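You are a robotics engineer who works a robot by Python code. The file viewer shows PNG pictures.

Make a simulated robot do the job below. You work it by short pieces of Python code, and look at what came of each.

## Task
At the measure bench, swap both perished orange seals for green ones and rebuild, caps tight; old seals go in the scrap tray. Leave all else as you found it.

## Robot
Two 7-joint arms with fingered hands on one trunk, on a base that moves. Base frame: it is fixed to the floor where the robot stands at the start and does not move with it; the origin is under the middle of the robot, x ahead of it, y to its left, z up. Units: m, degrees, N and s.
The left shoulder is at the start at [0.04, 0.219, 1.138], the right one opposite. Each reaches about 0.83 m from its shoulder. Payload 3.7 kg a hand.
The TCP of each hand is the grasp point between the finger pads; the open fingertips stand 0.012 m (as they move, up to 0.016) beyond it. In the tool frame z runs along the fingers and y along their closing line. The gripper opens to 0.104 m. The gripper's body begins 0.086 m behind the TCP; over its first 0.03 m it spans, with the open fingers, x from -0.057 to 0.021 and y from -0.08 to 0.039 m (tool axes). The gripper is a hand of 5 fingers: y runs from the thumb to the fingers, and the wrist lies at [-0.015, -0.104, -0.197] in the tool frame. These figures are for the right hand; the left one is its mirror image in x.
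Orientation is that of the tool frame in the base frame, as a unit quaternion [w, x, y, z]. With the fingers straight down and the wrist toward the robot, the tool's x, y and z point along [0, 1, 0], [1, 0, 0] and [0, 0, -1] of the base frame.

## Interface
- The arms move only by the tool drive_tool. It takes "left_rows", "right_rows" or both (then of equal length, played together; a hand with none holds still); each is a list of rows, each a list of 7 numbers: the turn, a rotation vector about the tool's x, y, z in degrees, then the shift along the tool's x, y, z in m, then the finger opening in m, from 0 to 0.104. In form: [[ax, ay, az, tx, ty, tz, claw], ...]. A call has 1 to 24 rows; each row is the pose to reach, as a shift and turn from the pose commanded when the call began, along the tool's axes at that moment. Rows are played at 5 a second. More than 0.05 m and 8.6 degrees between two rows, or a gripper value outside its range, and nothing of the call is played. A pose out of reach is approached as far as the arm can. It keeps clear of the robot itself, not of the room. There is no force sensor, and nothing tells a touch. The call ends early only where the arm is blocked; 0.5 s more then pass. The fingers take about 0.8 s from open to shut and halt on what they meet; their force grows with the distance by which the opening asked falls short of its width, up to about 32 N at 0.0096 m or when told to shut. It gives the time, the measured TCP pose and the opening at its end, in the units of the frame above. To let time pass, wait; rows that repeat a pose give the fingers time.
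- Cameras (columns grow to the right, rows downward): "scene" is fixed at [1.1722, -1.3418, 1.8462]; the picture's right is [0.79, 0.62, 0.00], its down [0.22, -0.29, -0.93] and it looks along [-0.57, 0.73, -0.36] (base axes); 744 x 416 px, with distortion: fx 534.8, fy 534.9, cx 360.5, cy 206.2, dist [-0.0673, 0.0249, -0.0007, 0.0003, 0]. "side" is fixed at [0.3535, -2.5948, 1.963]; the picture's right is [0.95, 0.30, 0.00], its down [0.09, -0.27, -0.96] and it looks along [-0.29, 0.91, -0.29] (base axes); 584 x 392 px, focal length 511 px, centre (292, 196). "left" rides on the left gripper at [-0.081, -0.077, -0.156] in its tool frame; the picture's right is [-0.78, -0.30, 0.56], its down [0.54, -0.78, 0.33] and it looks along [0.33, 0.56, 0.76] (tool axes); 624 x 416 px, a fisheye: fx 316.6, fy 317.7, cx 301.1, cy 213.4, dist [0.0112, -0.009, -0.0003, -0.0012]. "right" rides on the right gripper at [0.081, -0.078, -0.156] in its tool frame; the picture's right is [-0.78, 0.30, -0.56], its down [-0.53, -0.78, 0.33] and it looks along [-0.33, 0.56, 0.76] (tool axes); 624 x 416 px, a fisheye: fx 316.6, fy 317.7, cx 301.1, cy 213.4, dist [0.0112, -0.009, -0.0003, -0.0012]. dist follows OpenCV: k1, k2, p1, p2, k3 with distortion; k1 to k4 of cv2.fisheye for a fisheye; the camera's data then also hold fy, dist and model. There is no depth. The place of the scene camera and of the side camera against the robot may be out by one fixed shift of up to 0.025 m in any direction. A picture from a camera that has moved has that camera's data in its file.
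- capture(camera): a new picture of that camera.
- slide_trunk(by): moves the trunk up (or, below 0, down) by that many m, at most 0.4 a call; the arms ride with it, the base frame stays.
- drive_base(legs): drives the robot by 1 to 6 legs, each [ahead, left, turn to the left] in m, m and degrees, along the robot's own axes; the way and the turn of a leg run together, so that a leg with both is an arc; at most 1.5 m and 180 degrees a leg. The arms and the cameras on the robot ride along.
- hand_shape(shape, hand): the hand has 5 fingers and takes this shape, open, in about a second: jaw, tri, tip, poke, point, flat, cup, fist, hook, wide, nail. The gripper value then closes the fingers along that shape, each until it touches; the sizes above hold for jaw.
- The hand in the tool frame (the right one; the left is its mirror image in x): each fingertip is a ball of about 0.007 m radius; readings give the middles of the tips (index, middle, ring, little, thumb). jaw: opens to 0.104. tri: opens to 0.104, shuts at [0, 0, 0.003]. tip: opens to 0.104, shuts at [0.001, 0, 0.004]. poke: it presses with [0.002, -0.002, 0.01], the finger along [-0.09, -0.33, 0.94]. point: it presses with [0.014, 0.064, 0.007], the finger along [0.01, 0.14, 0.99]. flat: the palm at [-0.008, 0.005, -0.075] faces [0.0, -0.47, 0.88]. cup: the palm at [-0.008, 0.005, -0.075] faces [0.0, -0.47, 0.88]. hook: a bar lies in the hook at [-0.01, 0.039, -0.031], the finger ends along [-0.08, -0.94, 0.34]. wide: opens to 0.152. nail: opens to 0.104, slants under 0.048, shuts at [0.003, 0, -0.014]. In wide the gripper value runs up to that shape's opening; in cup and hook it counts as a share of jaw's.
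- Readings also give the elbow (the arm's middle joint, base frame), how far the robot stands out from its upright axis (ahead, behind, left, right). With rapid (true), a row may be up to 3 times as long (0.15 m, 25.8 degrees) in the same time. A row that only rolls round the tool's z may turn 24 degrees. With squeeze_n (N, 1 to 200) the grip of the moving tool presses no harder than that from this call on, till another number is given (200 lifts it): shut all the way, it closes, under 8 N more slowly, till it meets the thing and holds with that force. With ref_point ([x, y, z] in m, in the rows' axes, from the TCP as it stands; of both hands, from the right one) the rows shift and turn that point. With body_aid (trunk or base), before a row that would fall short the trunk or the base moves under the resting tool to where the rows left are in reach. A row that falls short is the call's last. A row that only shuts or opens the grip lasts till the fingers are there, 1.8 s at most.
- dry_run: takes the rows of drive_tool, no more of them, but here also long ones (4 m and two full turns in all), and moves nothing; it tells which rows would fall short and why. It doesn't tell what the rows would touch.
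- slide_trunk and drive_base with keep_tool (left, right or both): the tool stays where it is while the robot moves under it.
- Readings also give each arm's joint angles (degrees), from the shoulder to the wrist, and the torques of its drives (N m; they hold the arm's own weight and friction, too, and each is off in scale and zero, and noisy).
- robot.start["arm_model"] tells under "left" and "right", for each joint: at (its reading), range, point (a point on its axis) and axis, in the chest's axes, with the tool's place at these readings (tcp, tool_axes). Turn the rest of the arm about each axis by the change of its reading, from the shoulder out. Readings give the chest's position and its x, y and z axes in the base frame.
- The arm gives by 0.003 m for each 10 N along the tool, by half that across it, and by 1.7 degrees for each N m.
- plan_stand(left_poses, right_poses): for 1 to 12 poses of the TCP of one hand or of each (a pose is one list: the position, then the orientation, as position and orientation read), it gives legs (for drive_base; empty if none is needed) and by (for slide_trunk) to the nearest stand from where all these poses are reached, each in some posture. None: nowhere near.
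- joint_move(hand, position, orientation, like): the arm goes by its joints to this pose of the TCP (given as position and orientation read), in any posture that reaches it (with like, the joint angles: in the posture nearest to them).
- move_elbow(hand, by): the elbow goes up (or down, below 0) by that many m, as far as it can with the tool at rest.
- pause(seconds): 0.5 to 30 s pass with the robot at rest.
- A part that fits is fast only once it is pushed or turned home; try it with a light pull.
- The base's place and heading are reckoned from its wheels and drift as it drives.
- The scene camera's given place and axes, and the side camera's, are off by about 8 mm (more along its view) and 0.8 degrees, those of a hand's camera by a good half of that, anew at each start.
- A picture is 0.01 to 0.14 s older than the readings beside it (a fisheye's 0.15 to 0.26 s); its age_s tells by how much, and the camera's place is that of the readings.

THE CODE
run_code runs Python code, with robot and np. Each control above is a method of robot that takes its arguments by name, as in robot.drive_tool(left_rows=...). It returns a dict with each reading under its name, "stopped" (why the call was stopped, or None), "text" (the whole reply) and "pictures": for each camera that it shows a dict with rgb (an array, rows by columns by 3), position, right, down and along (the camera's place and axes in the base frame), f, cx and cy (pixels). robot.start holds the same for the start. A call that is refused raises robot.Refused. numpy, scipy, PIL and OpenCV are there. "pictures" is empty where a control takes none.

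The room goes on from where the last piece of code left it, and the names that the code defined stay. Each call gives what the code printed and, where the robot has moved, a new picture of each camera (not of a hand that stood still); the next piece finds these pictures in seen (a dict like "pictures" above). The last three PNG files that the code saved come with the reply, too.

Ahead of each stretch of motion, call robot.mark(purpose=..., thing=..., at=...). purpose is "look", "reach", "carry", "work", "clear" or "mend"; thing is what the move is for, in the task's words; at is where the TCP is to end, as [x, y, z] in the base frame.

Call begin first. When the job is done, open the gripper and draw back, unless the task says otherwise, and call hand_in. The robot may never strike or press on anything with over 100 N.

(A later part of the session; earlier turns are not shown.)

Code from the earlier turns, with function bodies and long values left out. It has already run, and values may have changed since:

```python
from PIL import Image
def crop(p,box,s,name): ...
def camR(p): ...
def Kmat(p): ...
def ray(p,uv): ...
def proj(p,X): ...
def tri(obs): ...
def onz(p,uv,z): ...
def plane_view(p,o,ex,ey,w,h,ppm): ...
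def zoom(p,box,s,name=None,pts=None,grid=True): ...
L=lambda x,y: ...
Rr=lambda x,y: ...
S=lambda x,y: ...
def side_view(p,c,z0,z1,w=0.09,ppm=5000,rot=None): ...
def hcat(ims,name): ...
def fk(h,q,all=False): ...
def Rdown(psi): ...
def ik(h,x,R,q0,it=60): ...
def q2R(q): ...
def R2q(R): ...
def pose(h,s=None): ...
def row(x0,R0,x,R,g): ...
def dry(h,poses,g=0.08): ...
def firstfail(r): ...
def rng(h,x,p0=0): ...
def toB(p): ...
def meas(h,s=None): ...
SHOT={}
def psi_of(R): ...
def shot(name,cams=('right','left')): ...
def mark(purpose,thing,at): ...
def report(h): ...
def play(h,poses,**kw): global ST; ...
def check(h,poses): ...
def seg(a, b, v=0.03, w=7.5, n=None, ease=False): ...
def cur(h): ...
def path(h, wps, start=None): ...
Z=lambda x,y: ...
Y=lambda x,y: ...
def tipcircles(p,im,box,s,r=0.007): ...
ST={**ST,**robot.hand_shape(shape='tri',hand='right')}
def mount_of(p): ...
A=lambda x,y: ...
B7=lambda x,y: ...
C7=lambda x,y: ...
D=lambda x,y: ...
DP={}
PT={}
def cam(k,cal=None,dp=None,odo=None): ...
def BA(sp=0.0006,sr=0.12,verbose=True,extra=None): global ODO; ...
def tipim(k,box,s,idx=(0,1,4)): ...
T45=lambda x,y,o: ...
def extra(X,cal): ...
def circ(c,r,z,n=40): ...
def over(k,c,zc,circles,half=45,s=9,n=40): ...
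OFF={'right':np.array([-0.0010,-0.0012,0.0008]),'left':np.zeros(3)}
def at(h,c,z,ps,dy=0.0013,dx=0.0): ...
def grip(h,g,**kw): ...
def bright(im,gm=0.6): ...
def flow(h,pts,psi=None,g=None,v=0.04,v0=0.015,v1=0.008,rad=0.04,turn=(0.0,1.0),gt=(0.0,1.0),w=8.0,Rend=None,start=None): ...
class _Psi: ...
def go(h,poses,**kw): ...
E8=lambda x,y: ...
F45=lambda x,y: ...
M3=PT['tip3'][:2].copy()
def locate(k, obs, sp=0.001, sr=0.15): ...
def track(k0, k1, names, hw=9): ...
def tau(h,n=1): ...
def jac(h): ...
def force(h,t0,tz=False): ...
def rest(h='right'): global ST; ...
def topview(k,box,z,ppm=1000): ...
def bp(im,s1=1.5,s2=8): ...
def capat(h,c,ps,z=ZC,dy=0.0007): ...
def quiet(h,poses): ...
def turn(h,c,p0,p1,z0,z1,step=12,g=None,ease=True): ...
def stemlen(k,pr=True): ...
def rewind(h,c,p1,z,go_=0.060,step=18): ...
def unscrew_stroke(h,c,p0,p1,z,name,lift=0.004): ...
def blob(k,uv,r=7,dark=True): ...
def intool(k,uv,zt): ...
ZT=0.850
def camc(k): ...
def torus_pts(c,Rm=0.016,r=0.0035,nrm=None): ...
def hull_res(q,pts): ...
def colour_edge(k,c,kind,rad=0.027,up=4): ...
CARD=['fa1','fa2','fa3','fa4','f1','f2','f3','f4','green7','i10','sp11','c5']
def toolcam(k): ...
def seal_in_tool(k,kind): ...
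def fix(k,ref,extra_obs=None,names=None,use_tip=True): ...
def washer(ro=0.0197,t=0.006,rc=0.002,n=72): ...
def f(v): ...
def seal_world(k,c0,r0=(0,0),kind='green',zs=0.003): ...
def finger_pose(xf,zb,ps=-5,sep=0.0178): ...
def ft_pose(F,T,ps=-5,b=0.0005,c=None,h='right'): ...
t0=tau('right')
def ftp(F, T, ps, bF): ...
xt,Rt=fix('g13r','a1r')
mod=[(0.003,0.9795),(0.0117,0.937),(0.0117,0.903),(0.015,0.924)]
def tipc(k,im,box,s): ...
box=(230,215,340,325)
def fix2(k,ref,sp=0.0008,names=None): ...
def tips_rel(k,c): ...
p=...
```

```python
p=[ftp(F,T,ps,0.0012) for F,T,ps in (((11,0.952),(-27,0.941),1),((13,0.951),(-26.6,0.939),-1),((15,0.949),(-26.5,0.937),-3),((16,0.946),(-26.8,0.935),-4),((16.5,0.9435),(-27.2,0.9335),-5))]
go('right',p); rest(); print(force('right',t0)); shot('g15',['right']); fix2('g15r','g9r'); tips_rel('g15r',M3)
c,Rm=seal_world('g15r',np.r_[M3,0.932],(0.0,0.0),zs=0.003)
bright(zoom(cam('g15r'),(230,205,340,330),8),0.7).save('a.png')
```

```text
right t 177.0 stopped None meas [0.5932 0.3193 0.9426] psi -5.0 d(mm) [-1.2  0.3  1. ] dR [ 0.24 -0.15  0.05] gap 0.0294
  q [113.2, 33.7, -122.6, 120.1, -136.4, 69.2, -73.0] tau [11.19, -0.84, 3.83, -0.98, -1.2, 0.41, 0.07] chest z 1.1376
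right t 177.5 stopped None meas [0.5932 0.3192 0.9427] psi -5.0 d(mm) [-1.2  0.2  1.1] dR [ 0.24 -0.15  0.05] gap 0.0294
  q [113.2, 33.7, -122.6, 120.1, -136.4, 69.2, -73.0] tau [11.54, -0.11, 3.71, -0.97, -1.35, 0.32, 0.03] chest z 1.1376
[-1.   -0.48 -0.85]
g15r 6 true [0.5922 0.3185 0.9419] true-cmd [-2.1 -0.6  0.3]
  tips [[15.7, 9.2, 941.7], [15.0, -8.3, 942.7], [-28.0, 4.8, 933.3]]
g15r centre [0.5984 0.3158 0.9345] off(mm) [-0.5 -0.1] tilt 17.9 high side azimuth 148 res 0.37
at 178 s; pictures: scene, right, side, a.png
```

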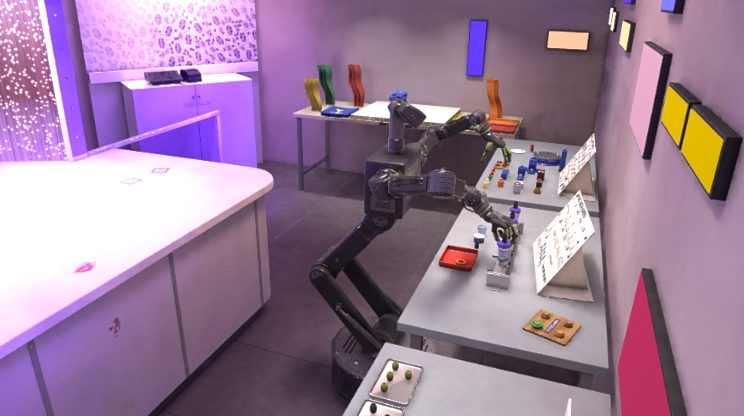

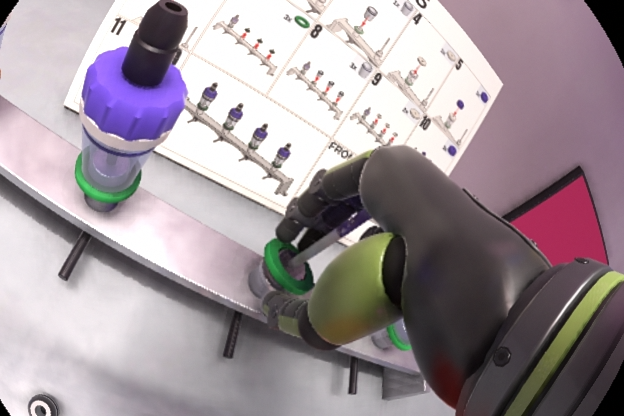

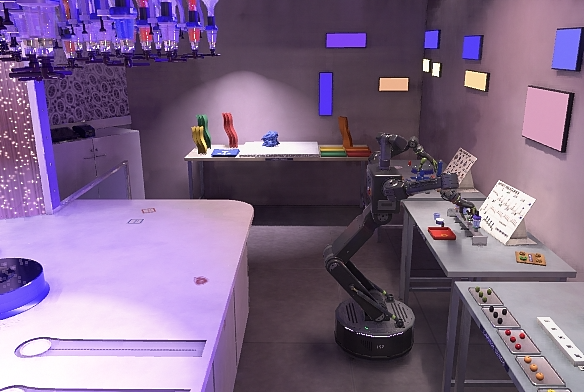

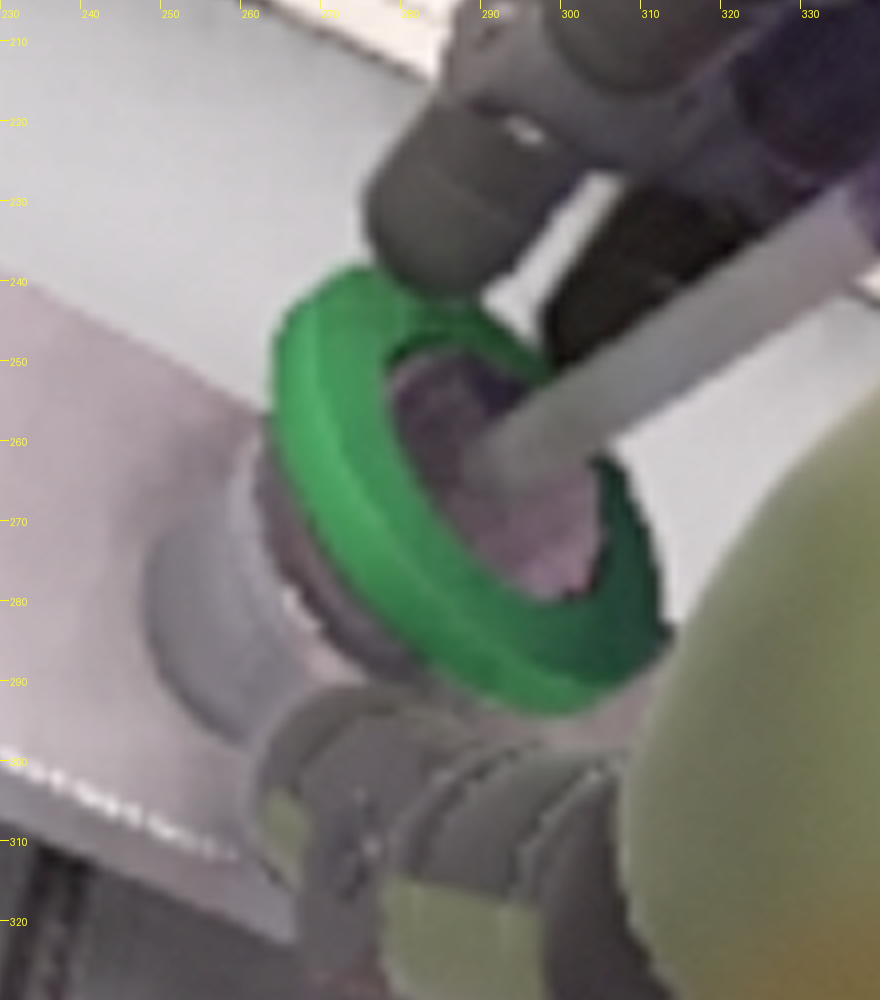

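```python
OFF['right']=np.array([-0.0013,-0.0005,0.0004])
p=[ft_pose(F,T,ps,b=0) for F,T,ps in (((18,0.947),(-31,0.938),-10),((18,0.952),(-31,0.946),-16),((18,0.956),(-28,0.954),-23),((18,0.957),(-21,0.957),-29),((17.5,0.955),(-18,0.955),-33),((17.5,0.952),(-18,0.952),-33),((17.5,0.9495),(-18,0.9495),-33),((17.5,0.947),(-18,0.947),-33),((17.5,0.945),(-18.3,0.945),-33))]
go('right',p); rest(); print(force('right',t0)); shot('g16',['right']); fix2('g16r','g7r'); tips_rel('g16r',M3)
c,Rm=seal_world('g16r',np.r_[M3,0.932],(0.0,0.0),zs=0.003)
bright(zoom(cam('g16r'),(230,205,340,330),8),0.7).save('a.png')
```

```text
right t 179.8 stopped None meas [0.6    0.3145 0.948 ] psi -32.9 d(mm) [-0.2 -1.9 -0.2] dR [-0.15  0.07  0.09] gap 0.0193
  q [112.8, 24.7, -117.4, 104.0, -109.2, 81.3, -66.7] tau [12.19, -0.42, 3.62, -1.51, -1.21, 0.29, 0.06] chest z 1.1376
right t 180.3 stopped None meas [0.5999 0.3149 0.9481] psi -32.9 d(mm) [-0.3 -1.5 -0.1] dR [-0.18  0.18  0.09] gap 0.0191
  q [112.8, 24.7, -117.4, 103.9, -109.2, 81.3, -66.7] tau [12.63, 0.09, 3.75, -1.41, -1.12, 0.36, 0.03] chest z 1.1376
[-1.09  0.18 -2.18]
g16r 10 true [0.6008 0.3151 0.9472] true-cmd [ 0.6 -1.3 -1. ]
  tips [[20.4, -3.2, 942.7], [11.1, -17.4, 943.5], [-13.6, 8.8, 944.2]]
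g16r centre [0.5983 0.3156 0.9264] off(mm) [-0.5 -0.3] tilt 2.7 high side azimuth -61 res 0.38
at 180 s; pictures: scene, right, side, a.png
```

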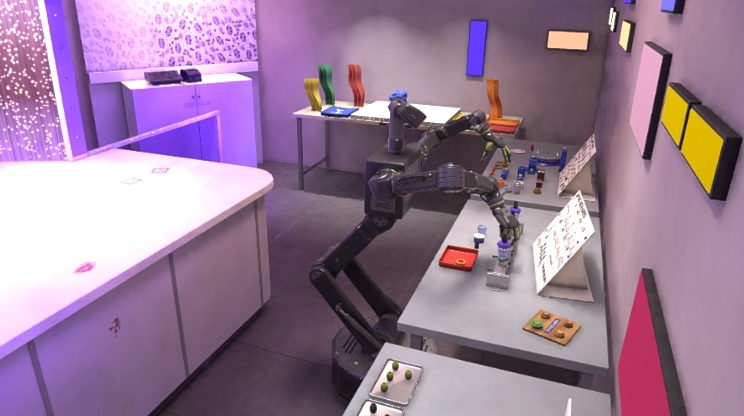

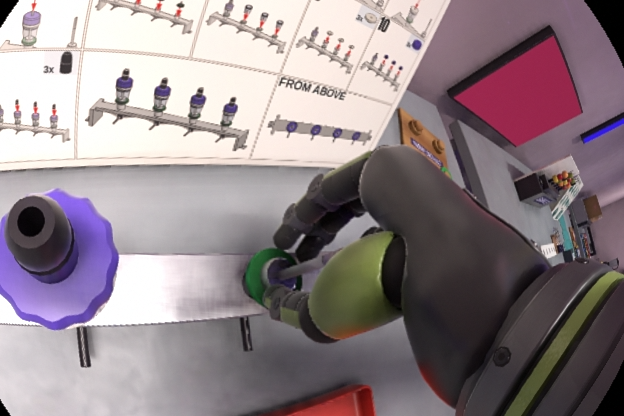

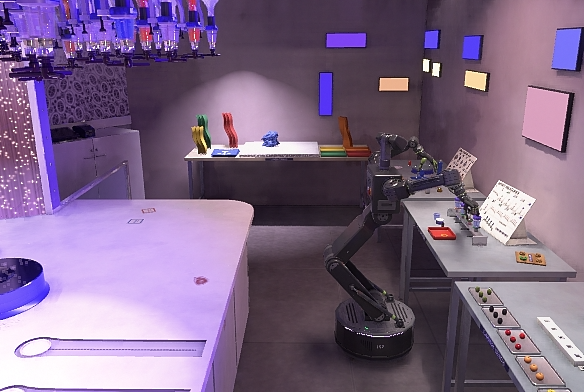

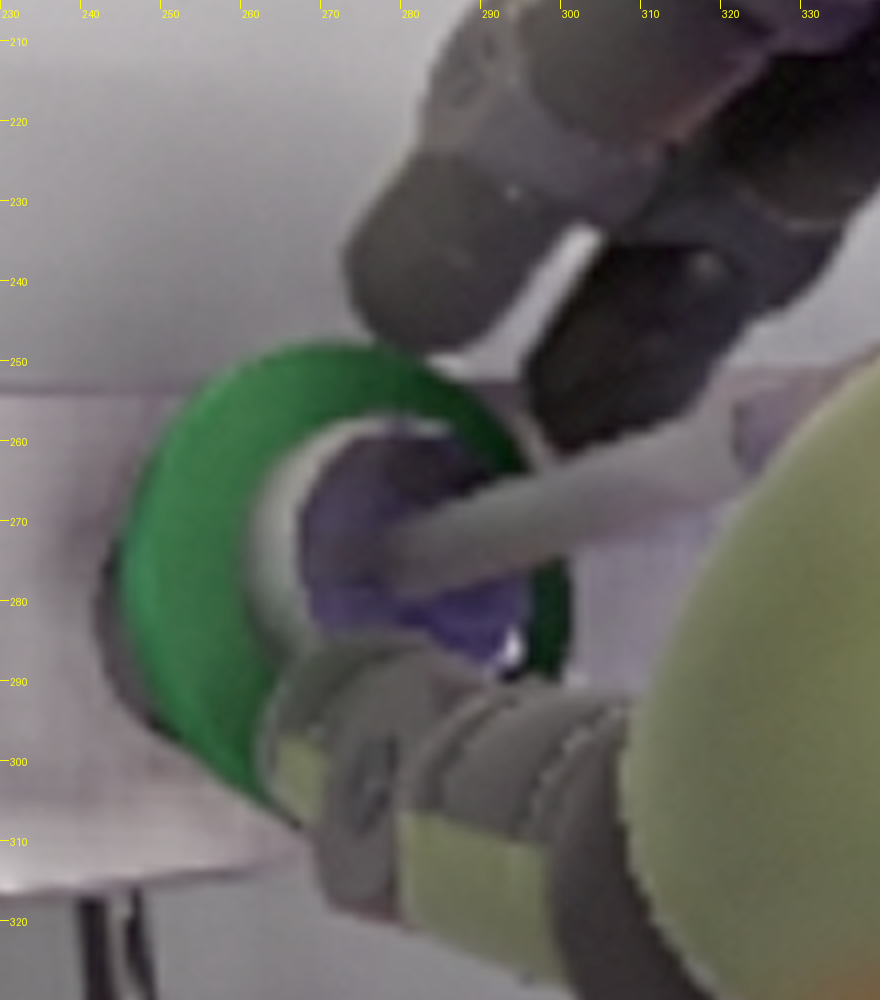

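```python
OFF['right']=np.array([0.0003,-0.001,-0.0003]); t0=tau('right')
p=[ft_pose(F,T,ps,b=0) for F,T,ps in (((17.5,0.942),(-19,0.942),-33),((17.5,0.939),(-19.3,0.939),-33),((17.5,0.937),(-19.3,0.937),-33),((17.5,0.9355),(-19.3,0.9355),-33))]
mark('work','press the green seal home',p[-1][0])
go('right',p); print(force('right',t0)); shot('g17',['right'])
x,R,g=cur('right')
print('chamber',[onz(cam(k),uv,0.8905) for k,uv in (('e5r',(287.7,269.2)),)])
E=None
bright(zoom(cam('g17r'),(230,205,340,330),8),0.7).save('a.png')
OFF['right']=np.array([-0.0004,-0.0008,0.0005])
CH3=np.array([0.4753,0.5590])
e=at('right',CH3,ZT+0.0335,-20,0.0003)
mark('reach','clear chamber on the bench',e)
p=flow('right',[(x[0],x[1],1.065),(0.52,0.39,1.04),(e[0],e[1],0.96),e+[0,0,0.012]],psi=-20,g=0.060,rad=0.04,v0=0.012,v1=0.006,turn=(0.3,0.8),gt=(0.05,0.5))
print(len(p)); go('right',p); rest(); shot('h1',['right']); camc('h1r')
hcat([bright(over('h1r',CH3,0.88,[(0.0205,0.8905),(0.0165,0.850)],65,7),0.8),side_view(cam('h1r'),M3,0.89,1.02,0.07,7000),side_view(cam('h1r'),PT['tip2'],0.89,1.02,0.07,7000)],'b.png')
```

```text
right t 181.5 stopped None meas [0.5992 0.3161 0.9439] psi -32.9 d(mm) [ 1.  -1.1  4.5] dR [-0.21 -0.44  0.09] gap 0.0232
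  q [112.4, 24.6, -117.7, 104.6, -110.2, 81.3, -65.5] tau [8.62, -0.32, 2.04, -0.22, 0.51, 0.04, -0.01] chest z 1.1387
[ 1.69 -0.84  7.36]
chamber [array([0.4744, 0.5605, 0.8905])]
16
right t 185.5 stopped None meas [0.4777 0.5592 0.895 ] psi -20.1 d(mm) [ 2.3 -0.7  0. ] dR [-0.25  0.26 -0.07] gap 0.058
  q [91.1, -9.9, -98.7, 95.4, -119.9, 102.5, -56.0] tau [11.5, 0.92, 3.99, -0.16, -0.94, 0.48, 0.04] chest z 1.1364
right t 186.0 stopped None meas [0.4777 0.5592 0.8951] psi -20.1 d(mm) [ 2.3 -0.7  0.1] dR [-0.25  0.26 -0.07] gap 0.058
  q [91.1, -9.9, -98.7, 95.5, -119.9, 102.5, -56.0] tau [11.24, 0.97, 3.98, -0.14, -0.99, 0.47, 0.02] chest z 1.1364
at 186 s; pictures: scene, right, side, a.png, b.png
```

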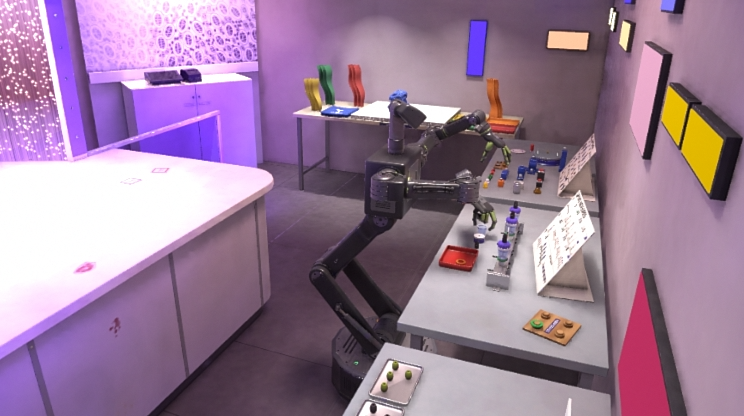

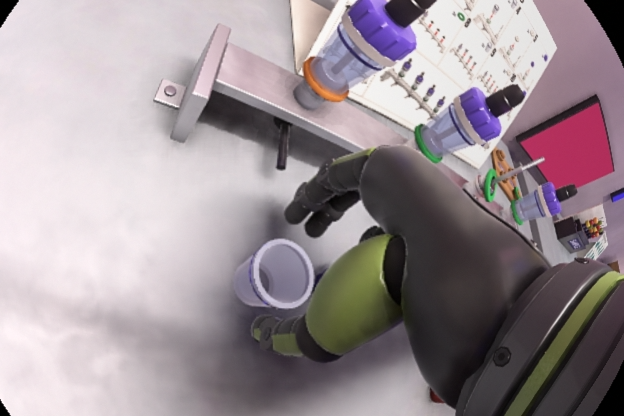

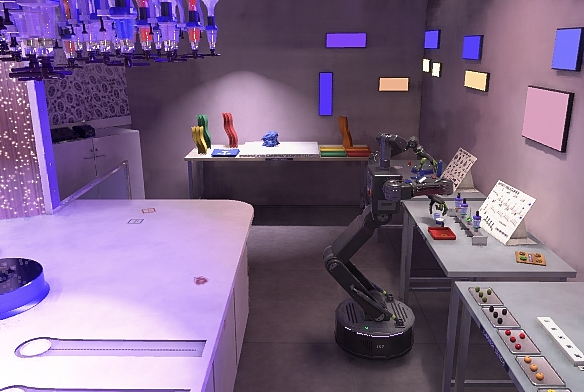

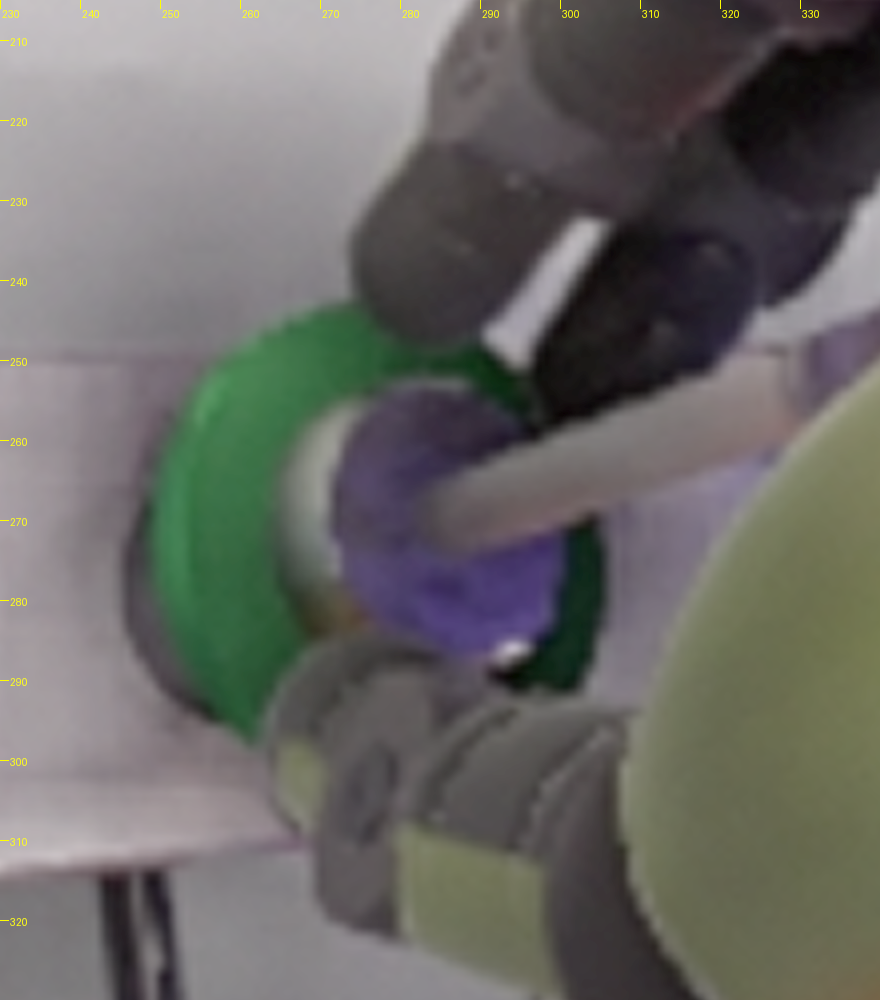

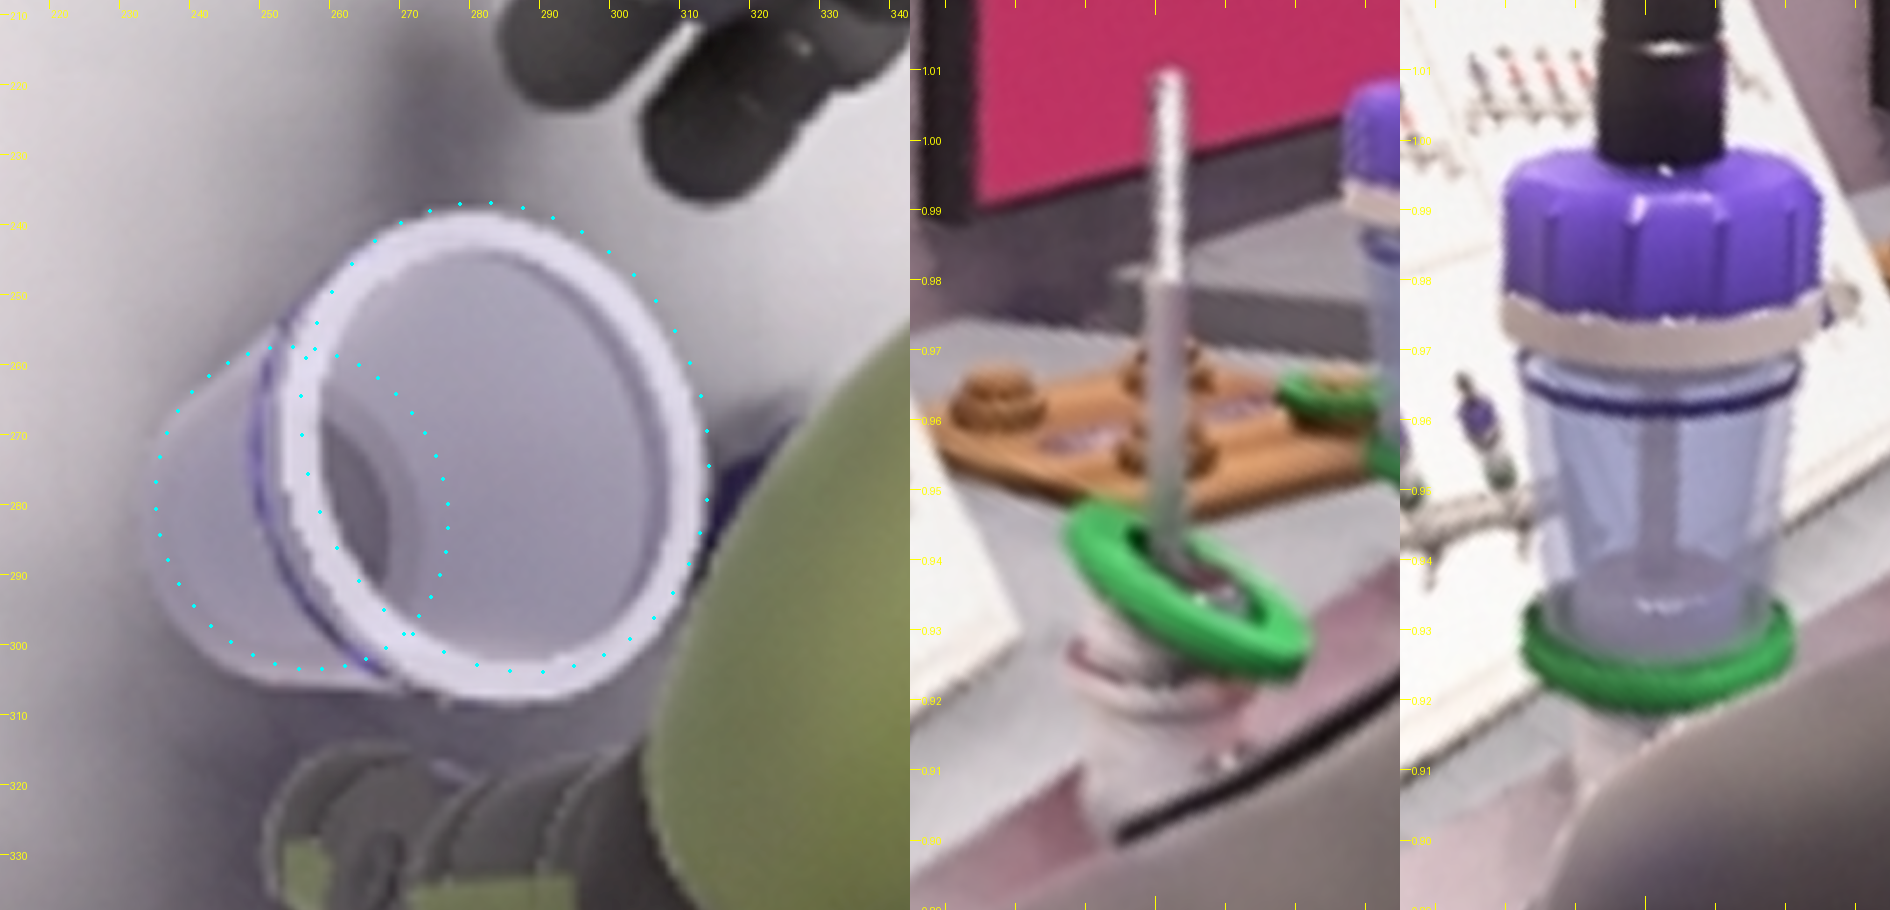

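```python
DP['h1r']=np.zeros(6); o=track('a6r','h1r',['fa1','fa2','fa3','lever1']); o.update(track('a1r','h1r',['f1','f2','f3','f4','sp11','green7'])); print(o.keys()); print(locate('h1r',o)[0]-SHOT['h1r']['cmd'][0])
for r0 in ((0.2,-0.4),(-0.2,-0.4),(0.4,-0.1)): c,Rm=seal_world('h1r',np.r_[M3,0.9355],r0,zs=0.001)
fix2('g17r','g7r'); tips_rel('g17r',M3); seal_world('g17r',np.r_[M3,0.928],(0,0),zs=0.003)
hcat([side_view(cam('h1r'),M3,0.90,0.97,0.07,11000),side_view(cam('e4r'),M3,0.90,0.97,0.07,11000)],'a.png')
```

```text
dict_keys(['lever1', 'f1', 'f2', 'f3', 'f4'])
[ 0.0018 -0.0018  0.0002]
h1r centre [0.5982 0.3111 0.9353] off(mm) [-0.7 -4.9] tilt 28.8 high side azimuth 29 res 0.27
h1r centre [0.5982 0.3111 0.9353] off(mm) [-0.7 -4.9] tilt 28.8 high side azimuth 29 res 0.27
h1r centre [0.5979 0.3122 0.9352] off(mm) [-1.  -3.7] tilt 41.8 high side azimuth 70 res 0.30
g17r 10 true [0.5988 0.316  0.9427] true-cmd [ 0.6 -1.2  3.3]
  tips [[18.1, -1.2, 939.9], [8.8, -16.4, 939.9], [-15.6, 9.6, 939.5]]
g17r centre [0.5981 0.3165 0.9276] off(mm) [-0.8  0.5] tilt 1.6 high side azimuth -110 res 0.39
at 186 s; pictures: a.png
```

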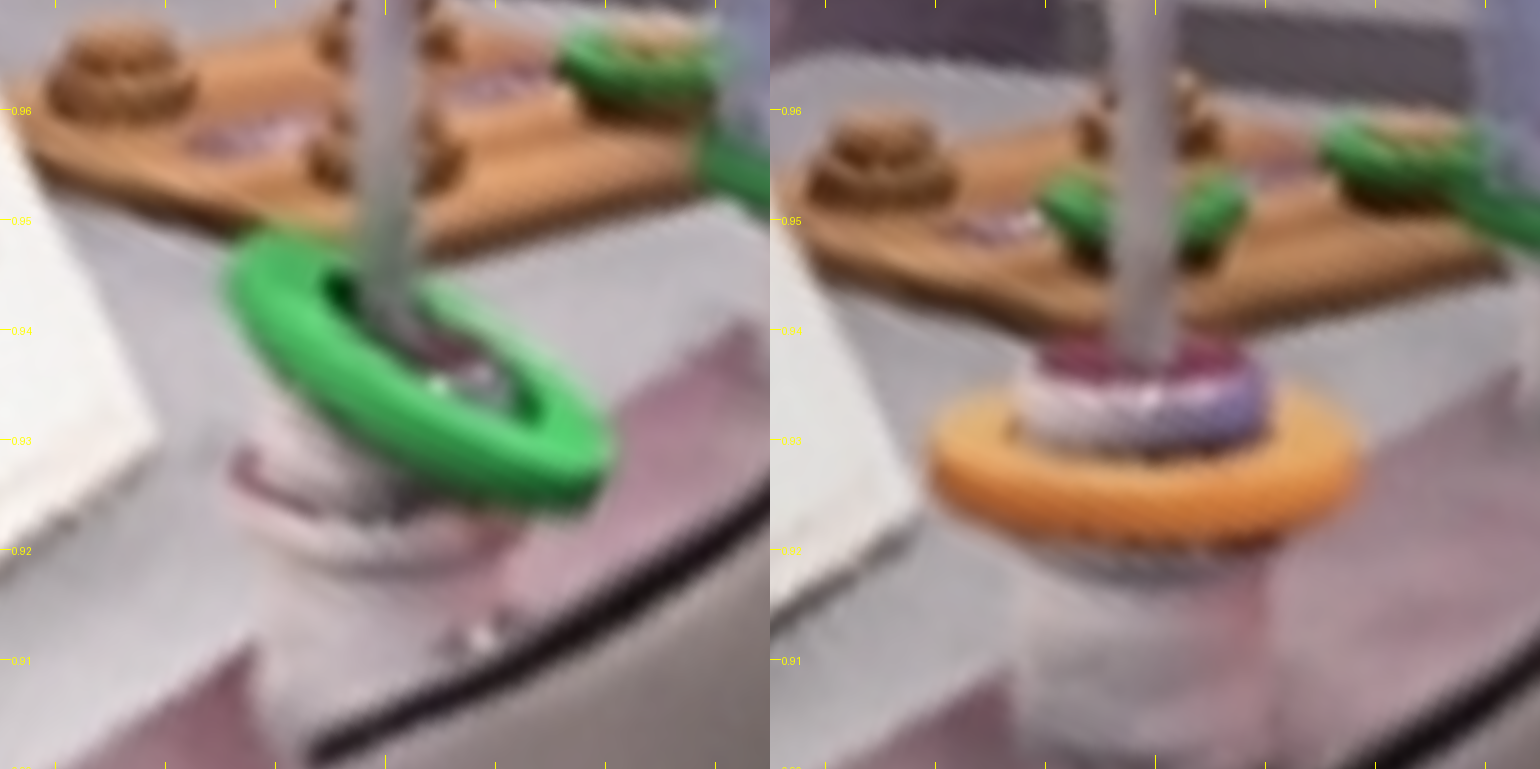

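```python
OFF['right']=np.array([-0.001,-0.0005,0.0])
x,R,g=cur('right')
e,R1,g1=ft_pose((7,0.960),(-38,0.9515),25,b=0)
mark('mend','green seal, hooked on the boss again',e)
p=flow('right',[(x[0],x[1],0.97),(0.52,0.38,1.05),(e[0]+0.004,e[1]+0.002,1.06),e],Rend=R1,g=g1,rad=0.04,v0=0.012,v1=0.004,turn=(0.1,0.7),gt=(0.3,0.6))
print(len(p)); go('right',p); rest(); shot('g18',['right']); fix2('g18r','g14r'); tips_rel('g18r',M3)
c,Rm=seal_world('g18r',np.r_[M3,0.9355],(0.2,-0.4),zs=0.001)
bright(zoom(cam('g18r'),(230,205,340,330),8),0.7).save('a.png')
```

```text
16
right t 189.7 stopped None meas [0.5843 0.3068 0.9606] psi 25.0 d(mm) [-1.2 -3.   1.2] dR [-0.25  0.12 -0.08] gap 0.0321
  q [95.2, 53.2, -96.4, 118.9, -125.0, 53.0, -126.3] tau [10.08, -0.67, 4.6, -0.4, -1.06, -0.41, 0.09] chest z 1.136
right t 190.2 stopped None meas [0.5847 0.3071 0.9605] psi 25.0 d(mm) [-0.9 -2.7  1.1] dR [-0.25  0.12 -0.08] gap 0.0321
  q [95.2, 53.1, -96.4, 118.8, -125.0, 53.0, -126.3] tau [10.63, -0.63, 4.55, -0.28, -0.9, -0.41, 0.03] chest z 1.136
g18r 5 true [0.585  0.3077 0.96  ] true-cmd [-0.6 -2.   0.6]
  tips [[4.0, 9.3, 960.3], [9.9, -7.1, 960.5], [-33.5, -17.1, 953.5]]
g18r centre [0.5952 0.3146 0.9357] off(mm) [-3.7 -1.3] tilt 26.8 high side azimuth 23 res 0.51
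at 190 s; pictures: scene, right, side, a.png
```

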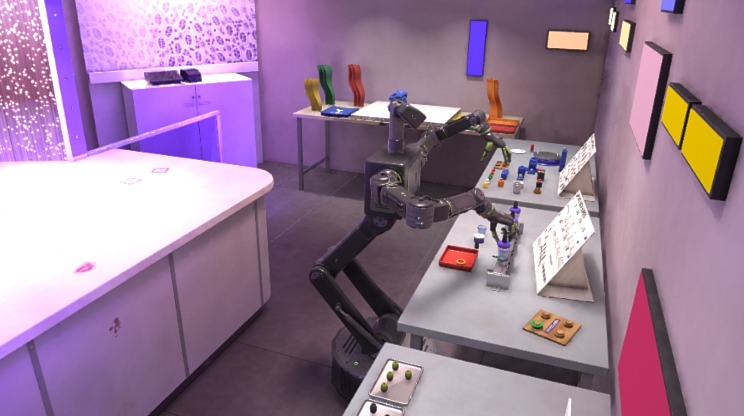

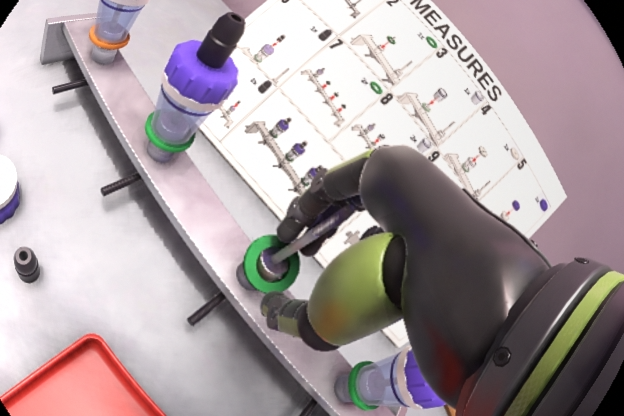

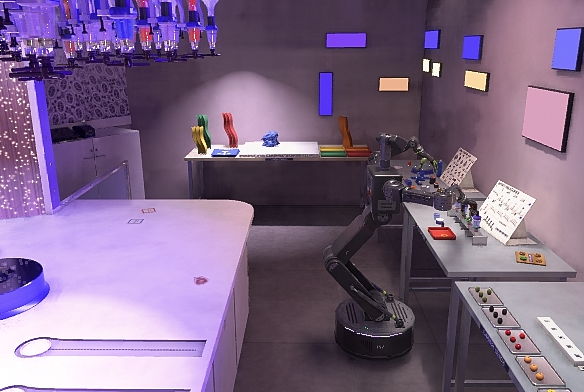

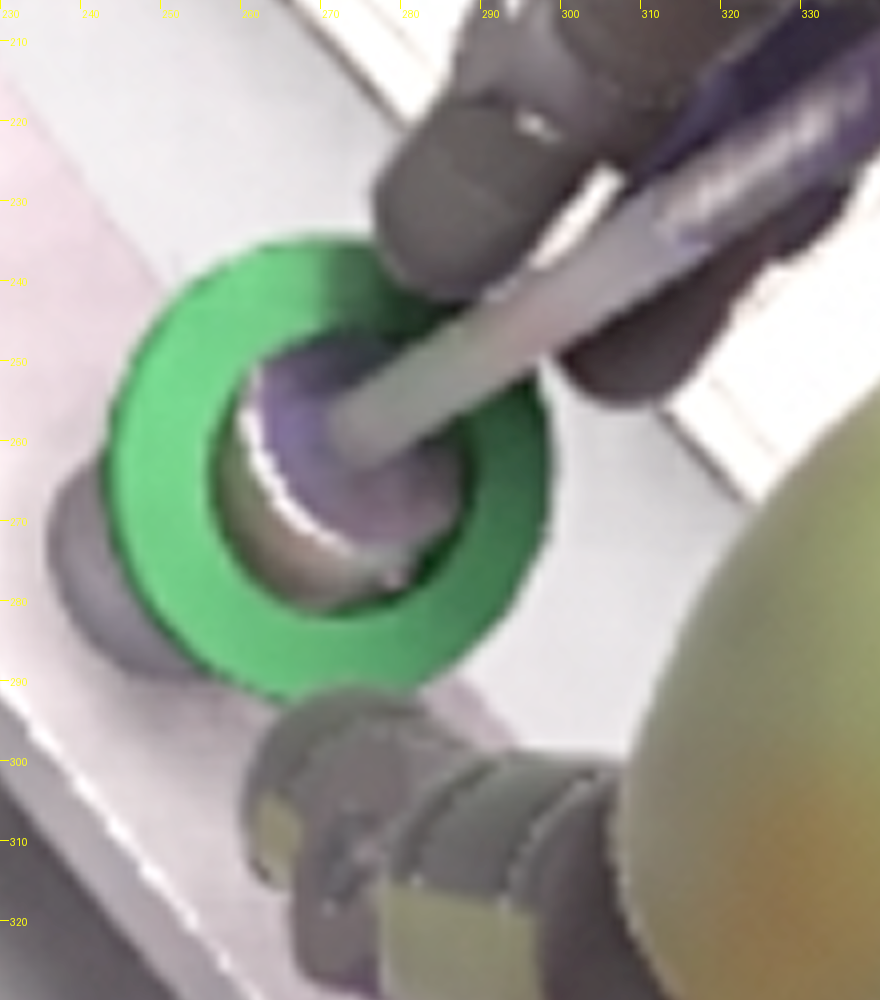

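```python
OFF['right']=np.array([-0.0008,-0.002,0.0006]); t0=tau('right')
p=[ft_pose(F,T,23,b=0) for F,T in (((7,0.9565),(-38,0.948),),((7.3,0.9535),(-37,0.945)),((8,0.9515),(-36,0.9425)),((8.5,0.9508),(-33,0.9422)),((9,0.9512),(-30.5,0.9424)),((9.3,0.9514),(-28.5,0.9425)),((9.6,0.9514),(-27.3,0.9425)))]
go('right',p); rest(); print(force('right',t0)); shot('g19',['right']); fix2('g19r','g14r'); tips_rel('g19r',M3)
c,Rm=seal_world('g19r',np.r_[M3,0.936],(0.0,0.0),zs=0.003)
bright(zoom(cam('g19r'),(230,205,340,330),8),0.8).save('a.png')
```

```text
right t 192.1 stopped None meas [0.5923 0.3128 0.9502] psi 22.8 d(mm) [ 1.2 -1.5  0.3] dR [-0.07 -0.04 -0.22] gap 0.0242
  q [92.1, 52.7, -96.1, 119.7, -133.3, 52.8, -120.0] tau [10.29, -0.03, 4.5, 0.03, -0.99, -0.39, 0.03] chest z 1.136
right t 192.6 stopped None meas [0.592  0.3129 0.9502] psi 23.0 d(mm) [ 0.9 -1.4  0.3] dR [-0.17  0.04 -0.08] gap 0.0242
  q [92.1, 52.7, -96.1, 119.7, -133.3, 52.8, -120.0] tau [10.59, 0.42, 4.5, 0.03, -1.01, -0.36, 0.04] chest z 1.136
[ 1.43  0.99 -0.86]
g19r 5 true [0.5916 0.3125 0.9502] true-cmd [ 0.5 -1.8  0.2]
  tips [[6.3, 11.9, 950.4], [13.0, -4.1, 949.8], [-24.2, -10.4, 943.4]]
g19r centre [0.5993 0.3167 0.9352] off(mm) [0.4 0.8] tilt 23.5 high side azimuth -158 res 0.41
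at 193 s; pictures: scene, right, side, a.png
```

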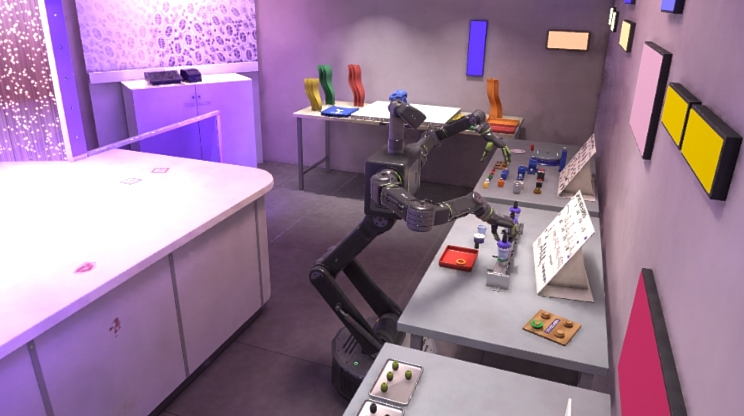

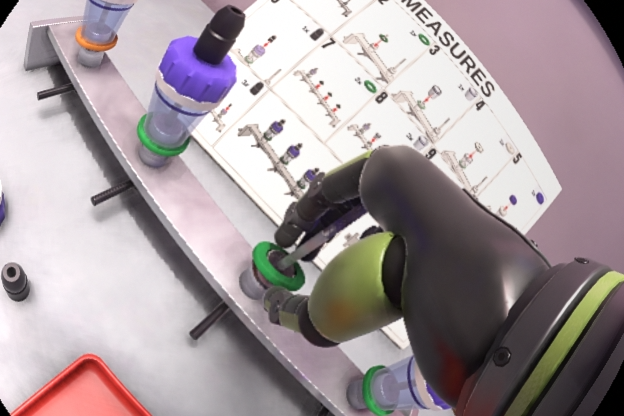

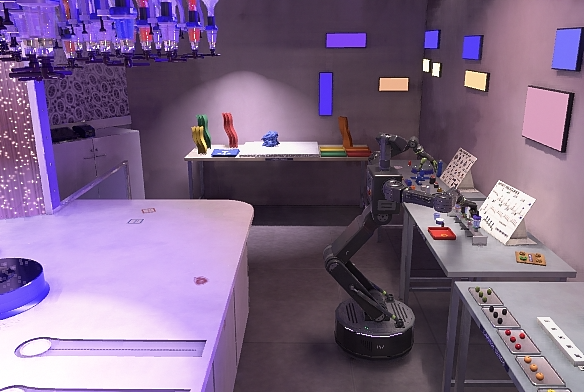

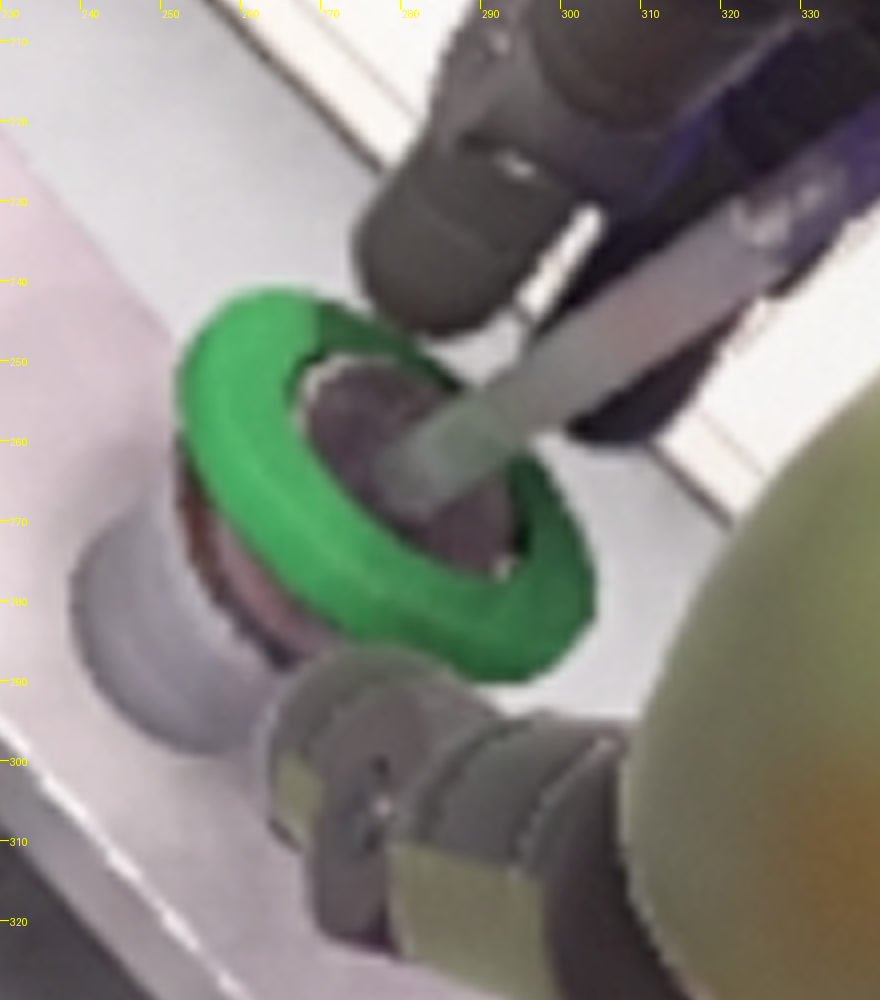

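```python
OFF['right']=np.array([0.0,-0.0018,0.0003])
p=[ft_pose(F,T,22,b=0) for F,T in (((11,0.954),(-28,0.948)),((13,0.957),(-25.5,0.955)),((18,0.958),(-19,0.9585)),((21,0.957),(-15.5,0.957)),((21,0.954),(-15.5,0.954)),((20,0.9515),(-16.5,0.9515)),((19,0.949),(-17.7,0.949)),((18,0.9465),(-18.7,0.9465)),((17.5,0.9445),(-19.2,0.9445)))]
go('right',p); rest(); print(force('right',t0)); shot('g20',['right']); fix2('g20r','g14r'); tips_rel('g20r',M3)
c,Rm=seal_world('g20r',np.r_[M3,0.930],(0.0,0.0),zs=0.003)
bright(zoom(cam('g20r'),(230,205,340,330),8),0.8).save('a.png')
```

```text
right t 194.7 stopped None meas [0.5981 0.316  0.9467] psi 22.0 d(mm) [-0.3 -1.6 -1.1] dR [0.07 0.25 0.04] gap 0.0228
  q [98.4, 44.9, -98.7, 108.7, -112.4, 58.9, -130.4] tau [11.6, 0.35, 4.55, -0.61, -0.86, -0.46, 0.02] chest z 1.1336
right t 195.2 stopped None meas [0.5984 0.3159 0.947 ] psi 22.0 d(mm) [-0.1 -1.7 -0.8] dR [0.08 0.08 0.04] gap 0.0228
  q [98.5, 44.9, -98.7, 108.7, -112.4, 58.9, -130.5] tau [12.06, -0.32, 4.66, -0.5, -0.77, -0.38, 0.02] chest z 1.1336
[ 0.46  0.84 -1.52]
g20r 6 true [0.598  0.316  0.9465] true-cmd [-0.5 -1.5 -1.3]
  tips [[11.3, 14.3, 942.2], [18.8, -1.1, 941.8], [-18.7, -8.2, 943.2]]
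g20r centre [0.5978 0.3158 0.9292] off(mm) [-1.1 -0.1] tilt 0.9 high side azimuth 54 res 0.56
at 195 s; pictures: scene, right, side, a.png
```

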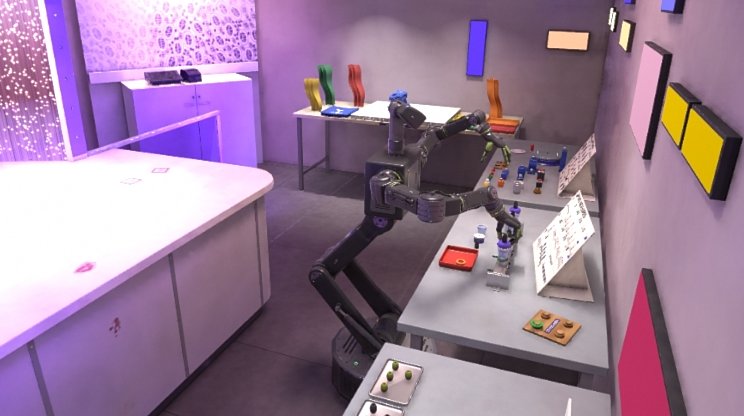

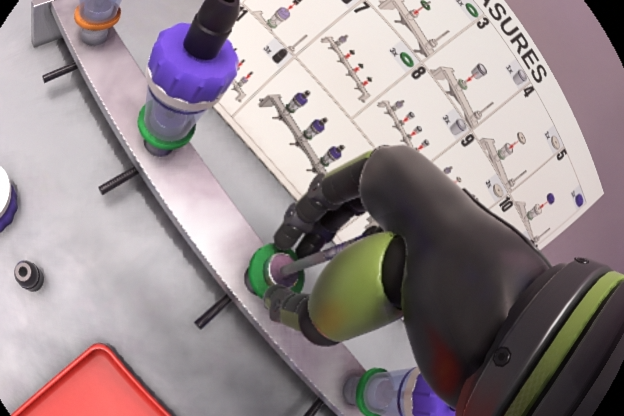

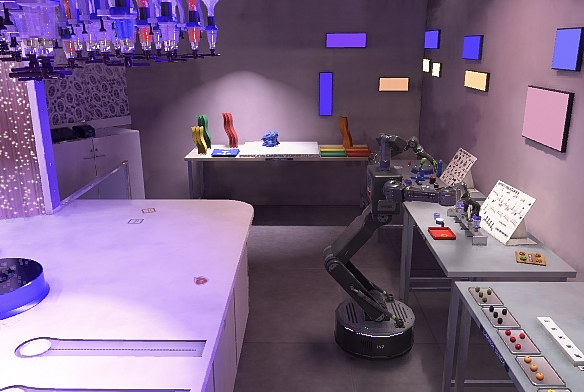

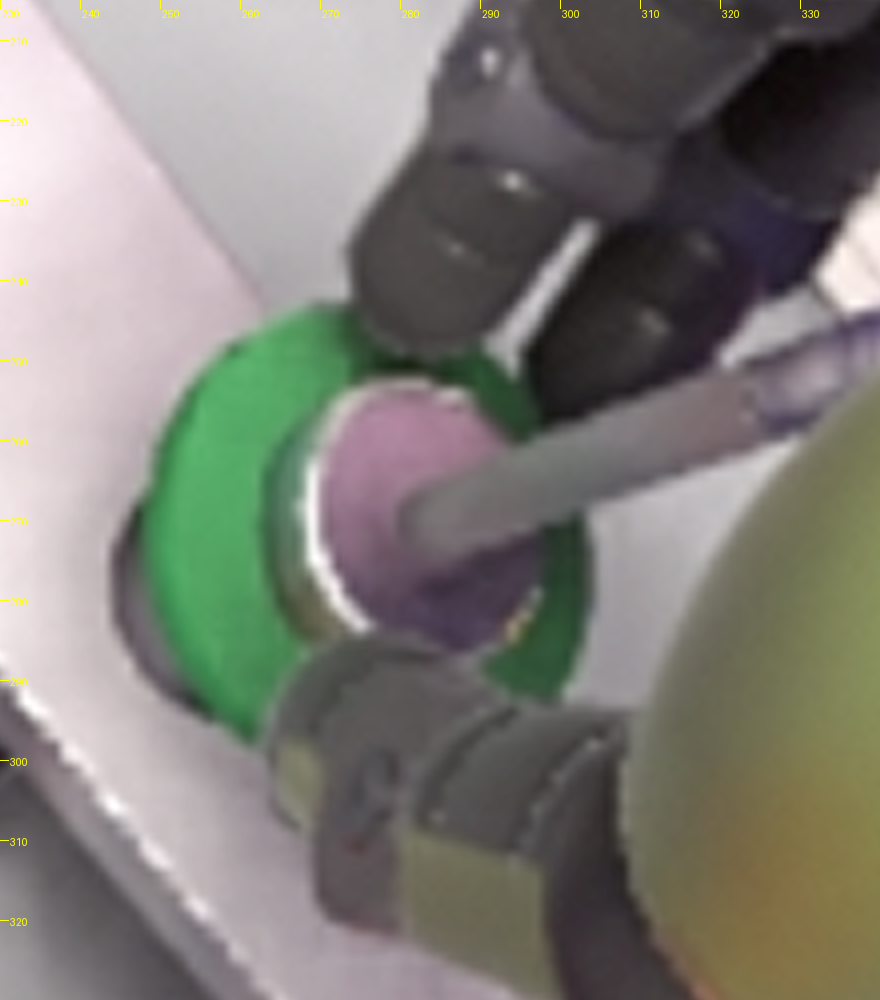

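```python
import inspect
shot('h0',['right'])
Image.fromarray(SHOT['h0r']['rgb']).resize((1248,832),Image.BICUBIC).save('a.png')
```

```text
at 195 s; pictures: a.png
```

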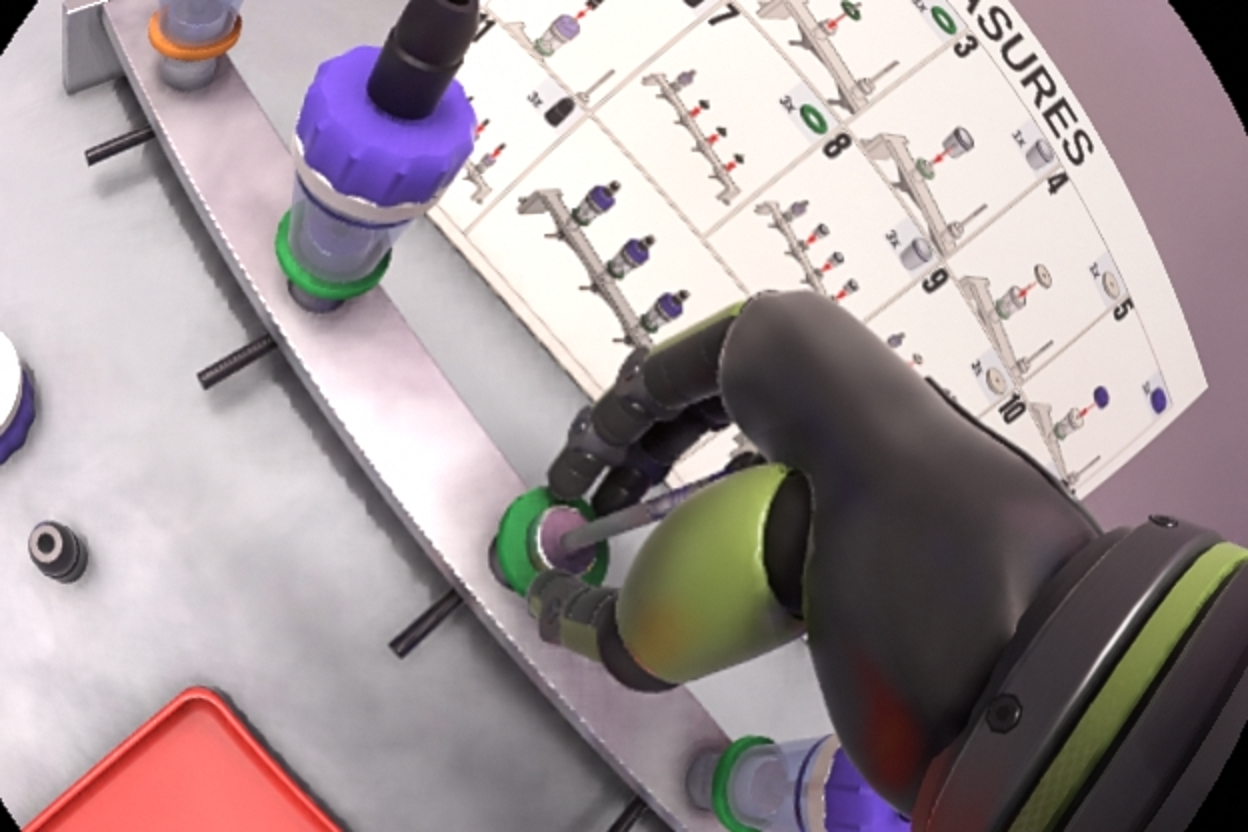

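```python
h='right'
x,R,g=cur(h)
mark('clear','green seal',[x[0],x[1],1.035])
ok=go(h,flow(h,[[x[0],x[1],1.035]],v=0.02,v0=0.003,v1=0.01))
shot('h2',['right'])
Image.fromarray(SHOT['h2r']['rgb']).resize((1248,832),Image.BICUBIC).save('a.png')
```

```text
right t 197.0 stopped None meas [0.6008 0.3171 1.0366] psi 22.0 d(mm) [ 2.3 -0.4  1.6] dR [0.08 0.08 0.04] gap 0.0228
  q [106.5, 43.5, -92.8, 104.9, -100.7, 66.9, -136.5] tau [11.33, -1.13, 4.52, -0.85, -0.85, -0.49, 0.06] chest z 1.1336
at 197 s; pictures: scene, right, side, a.png
```

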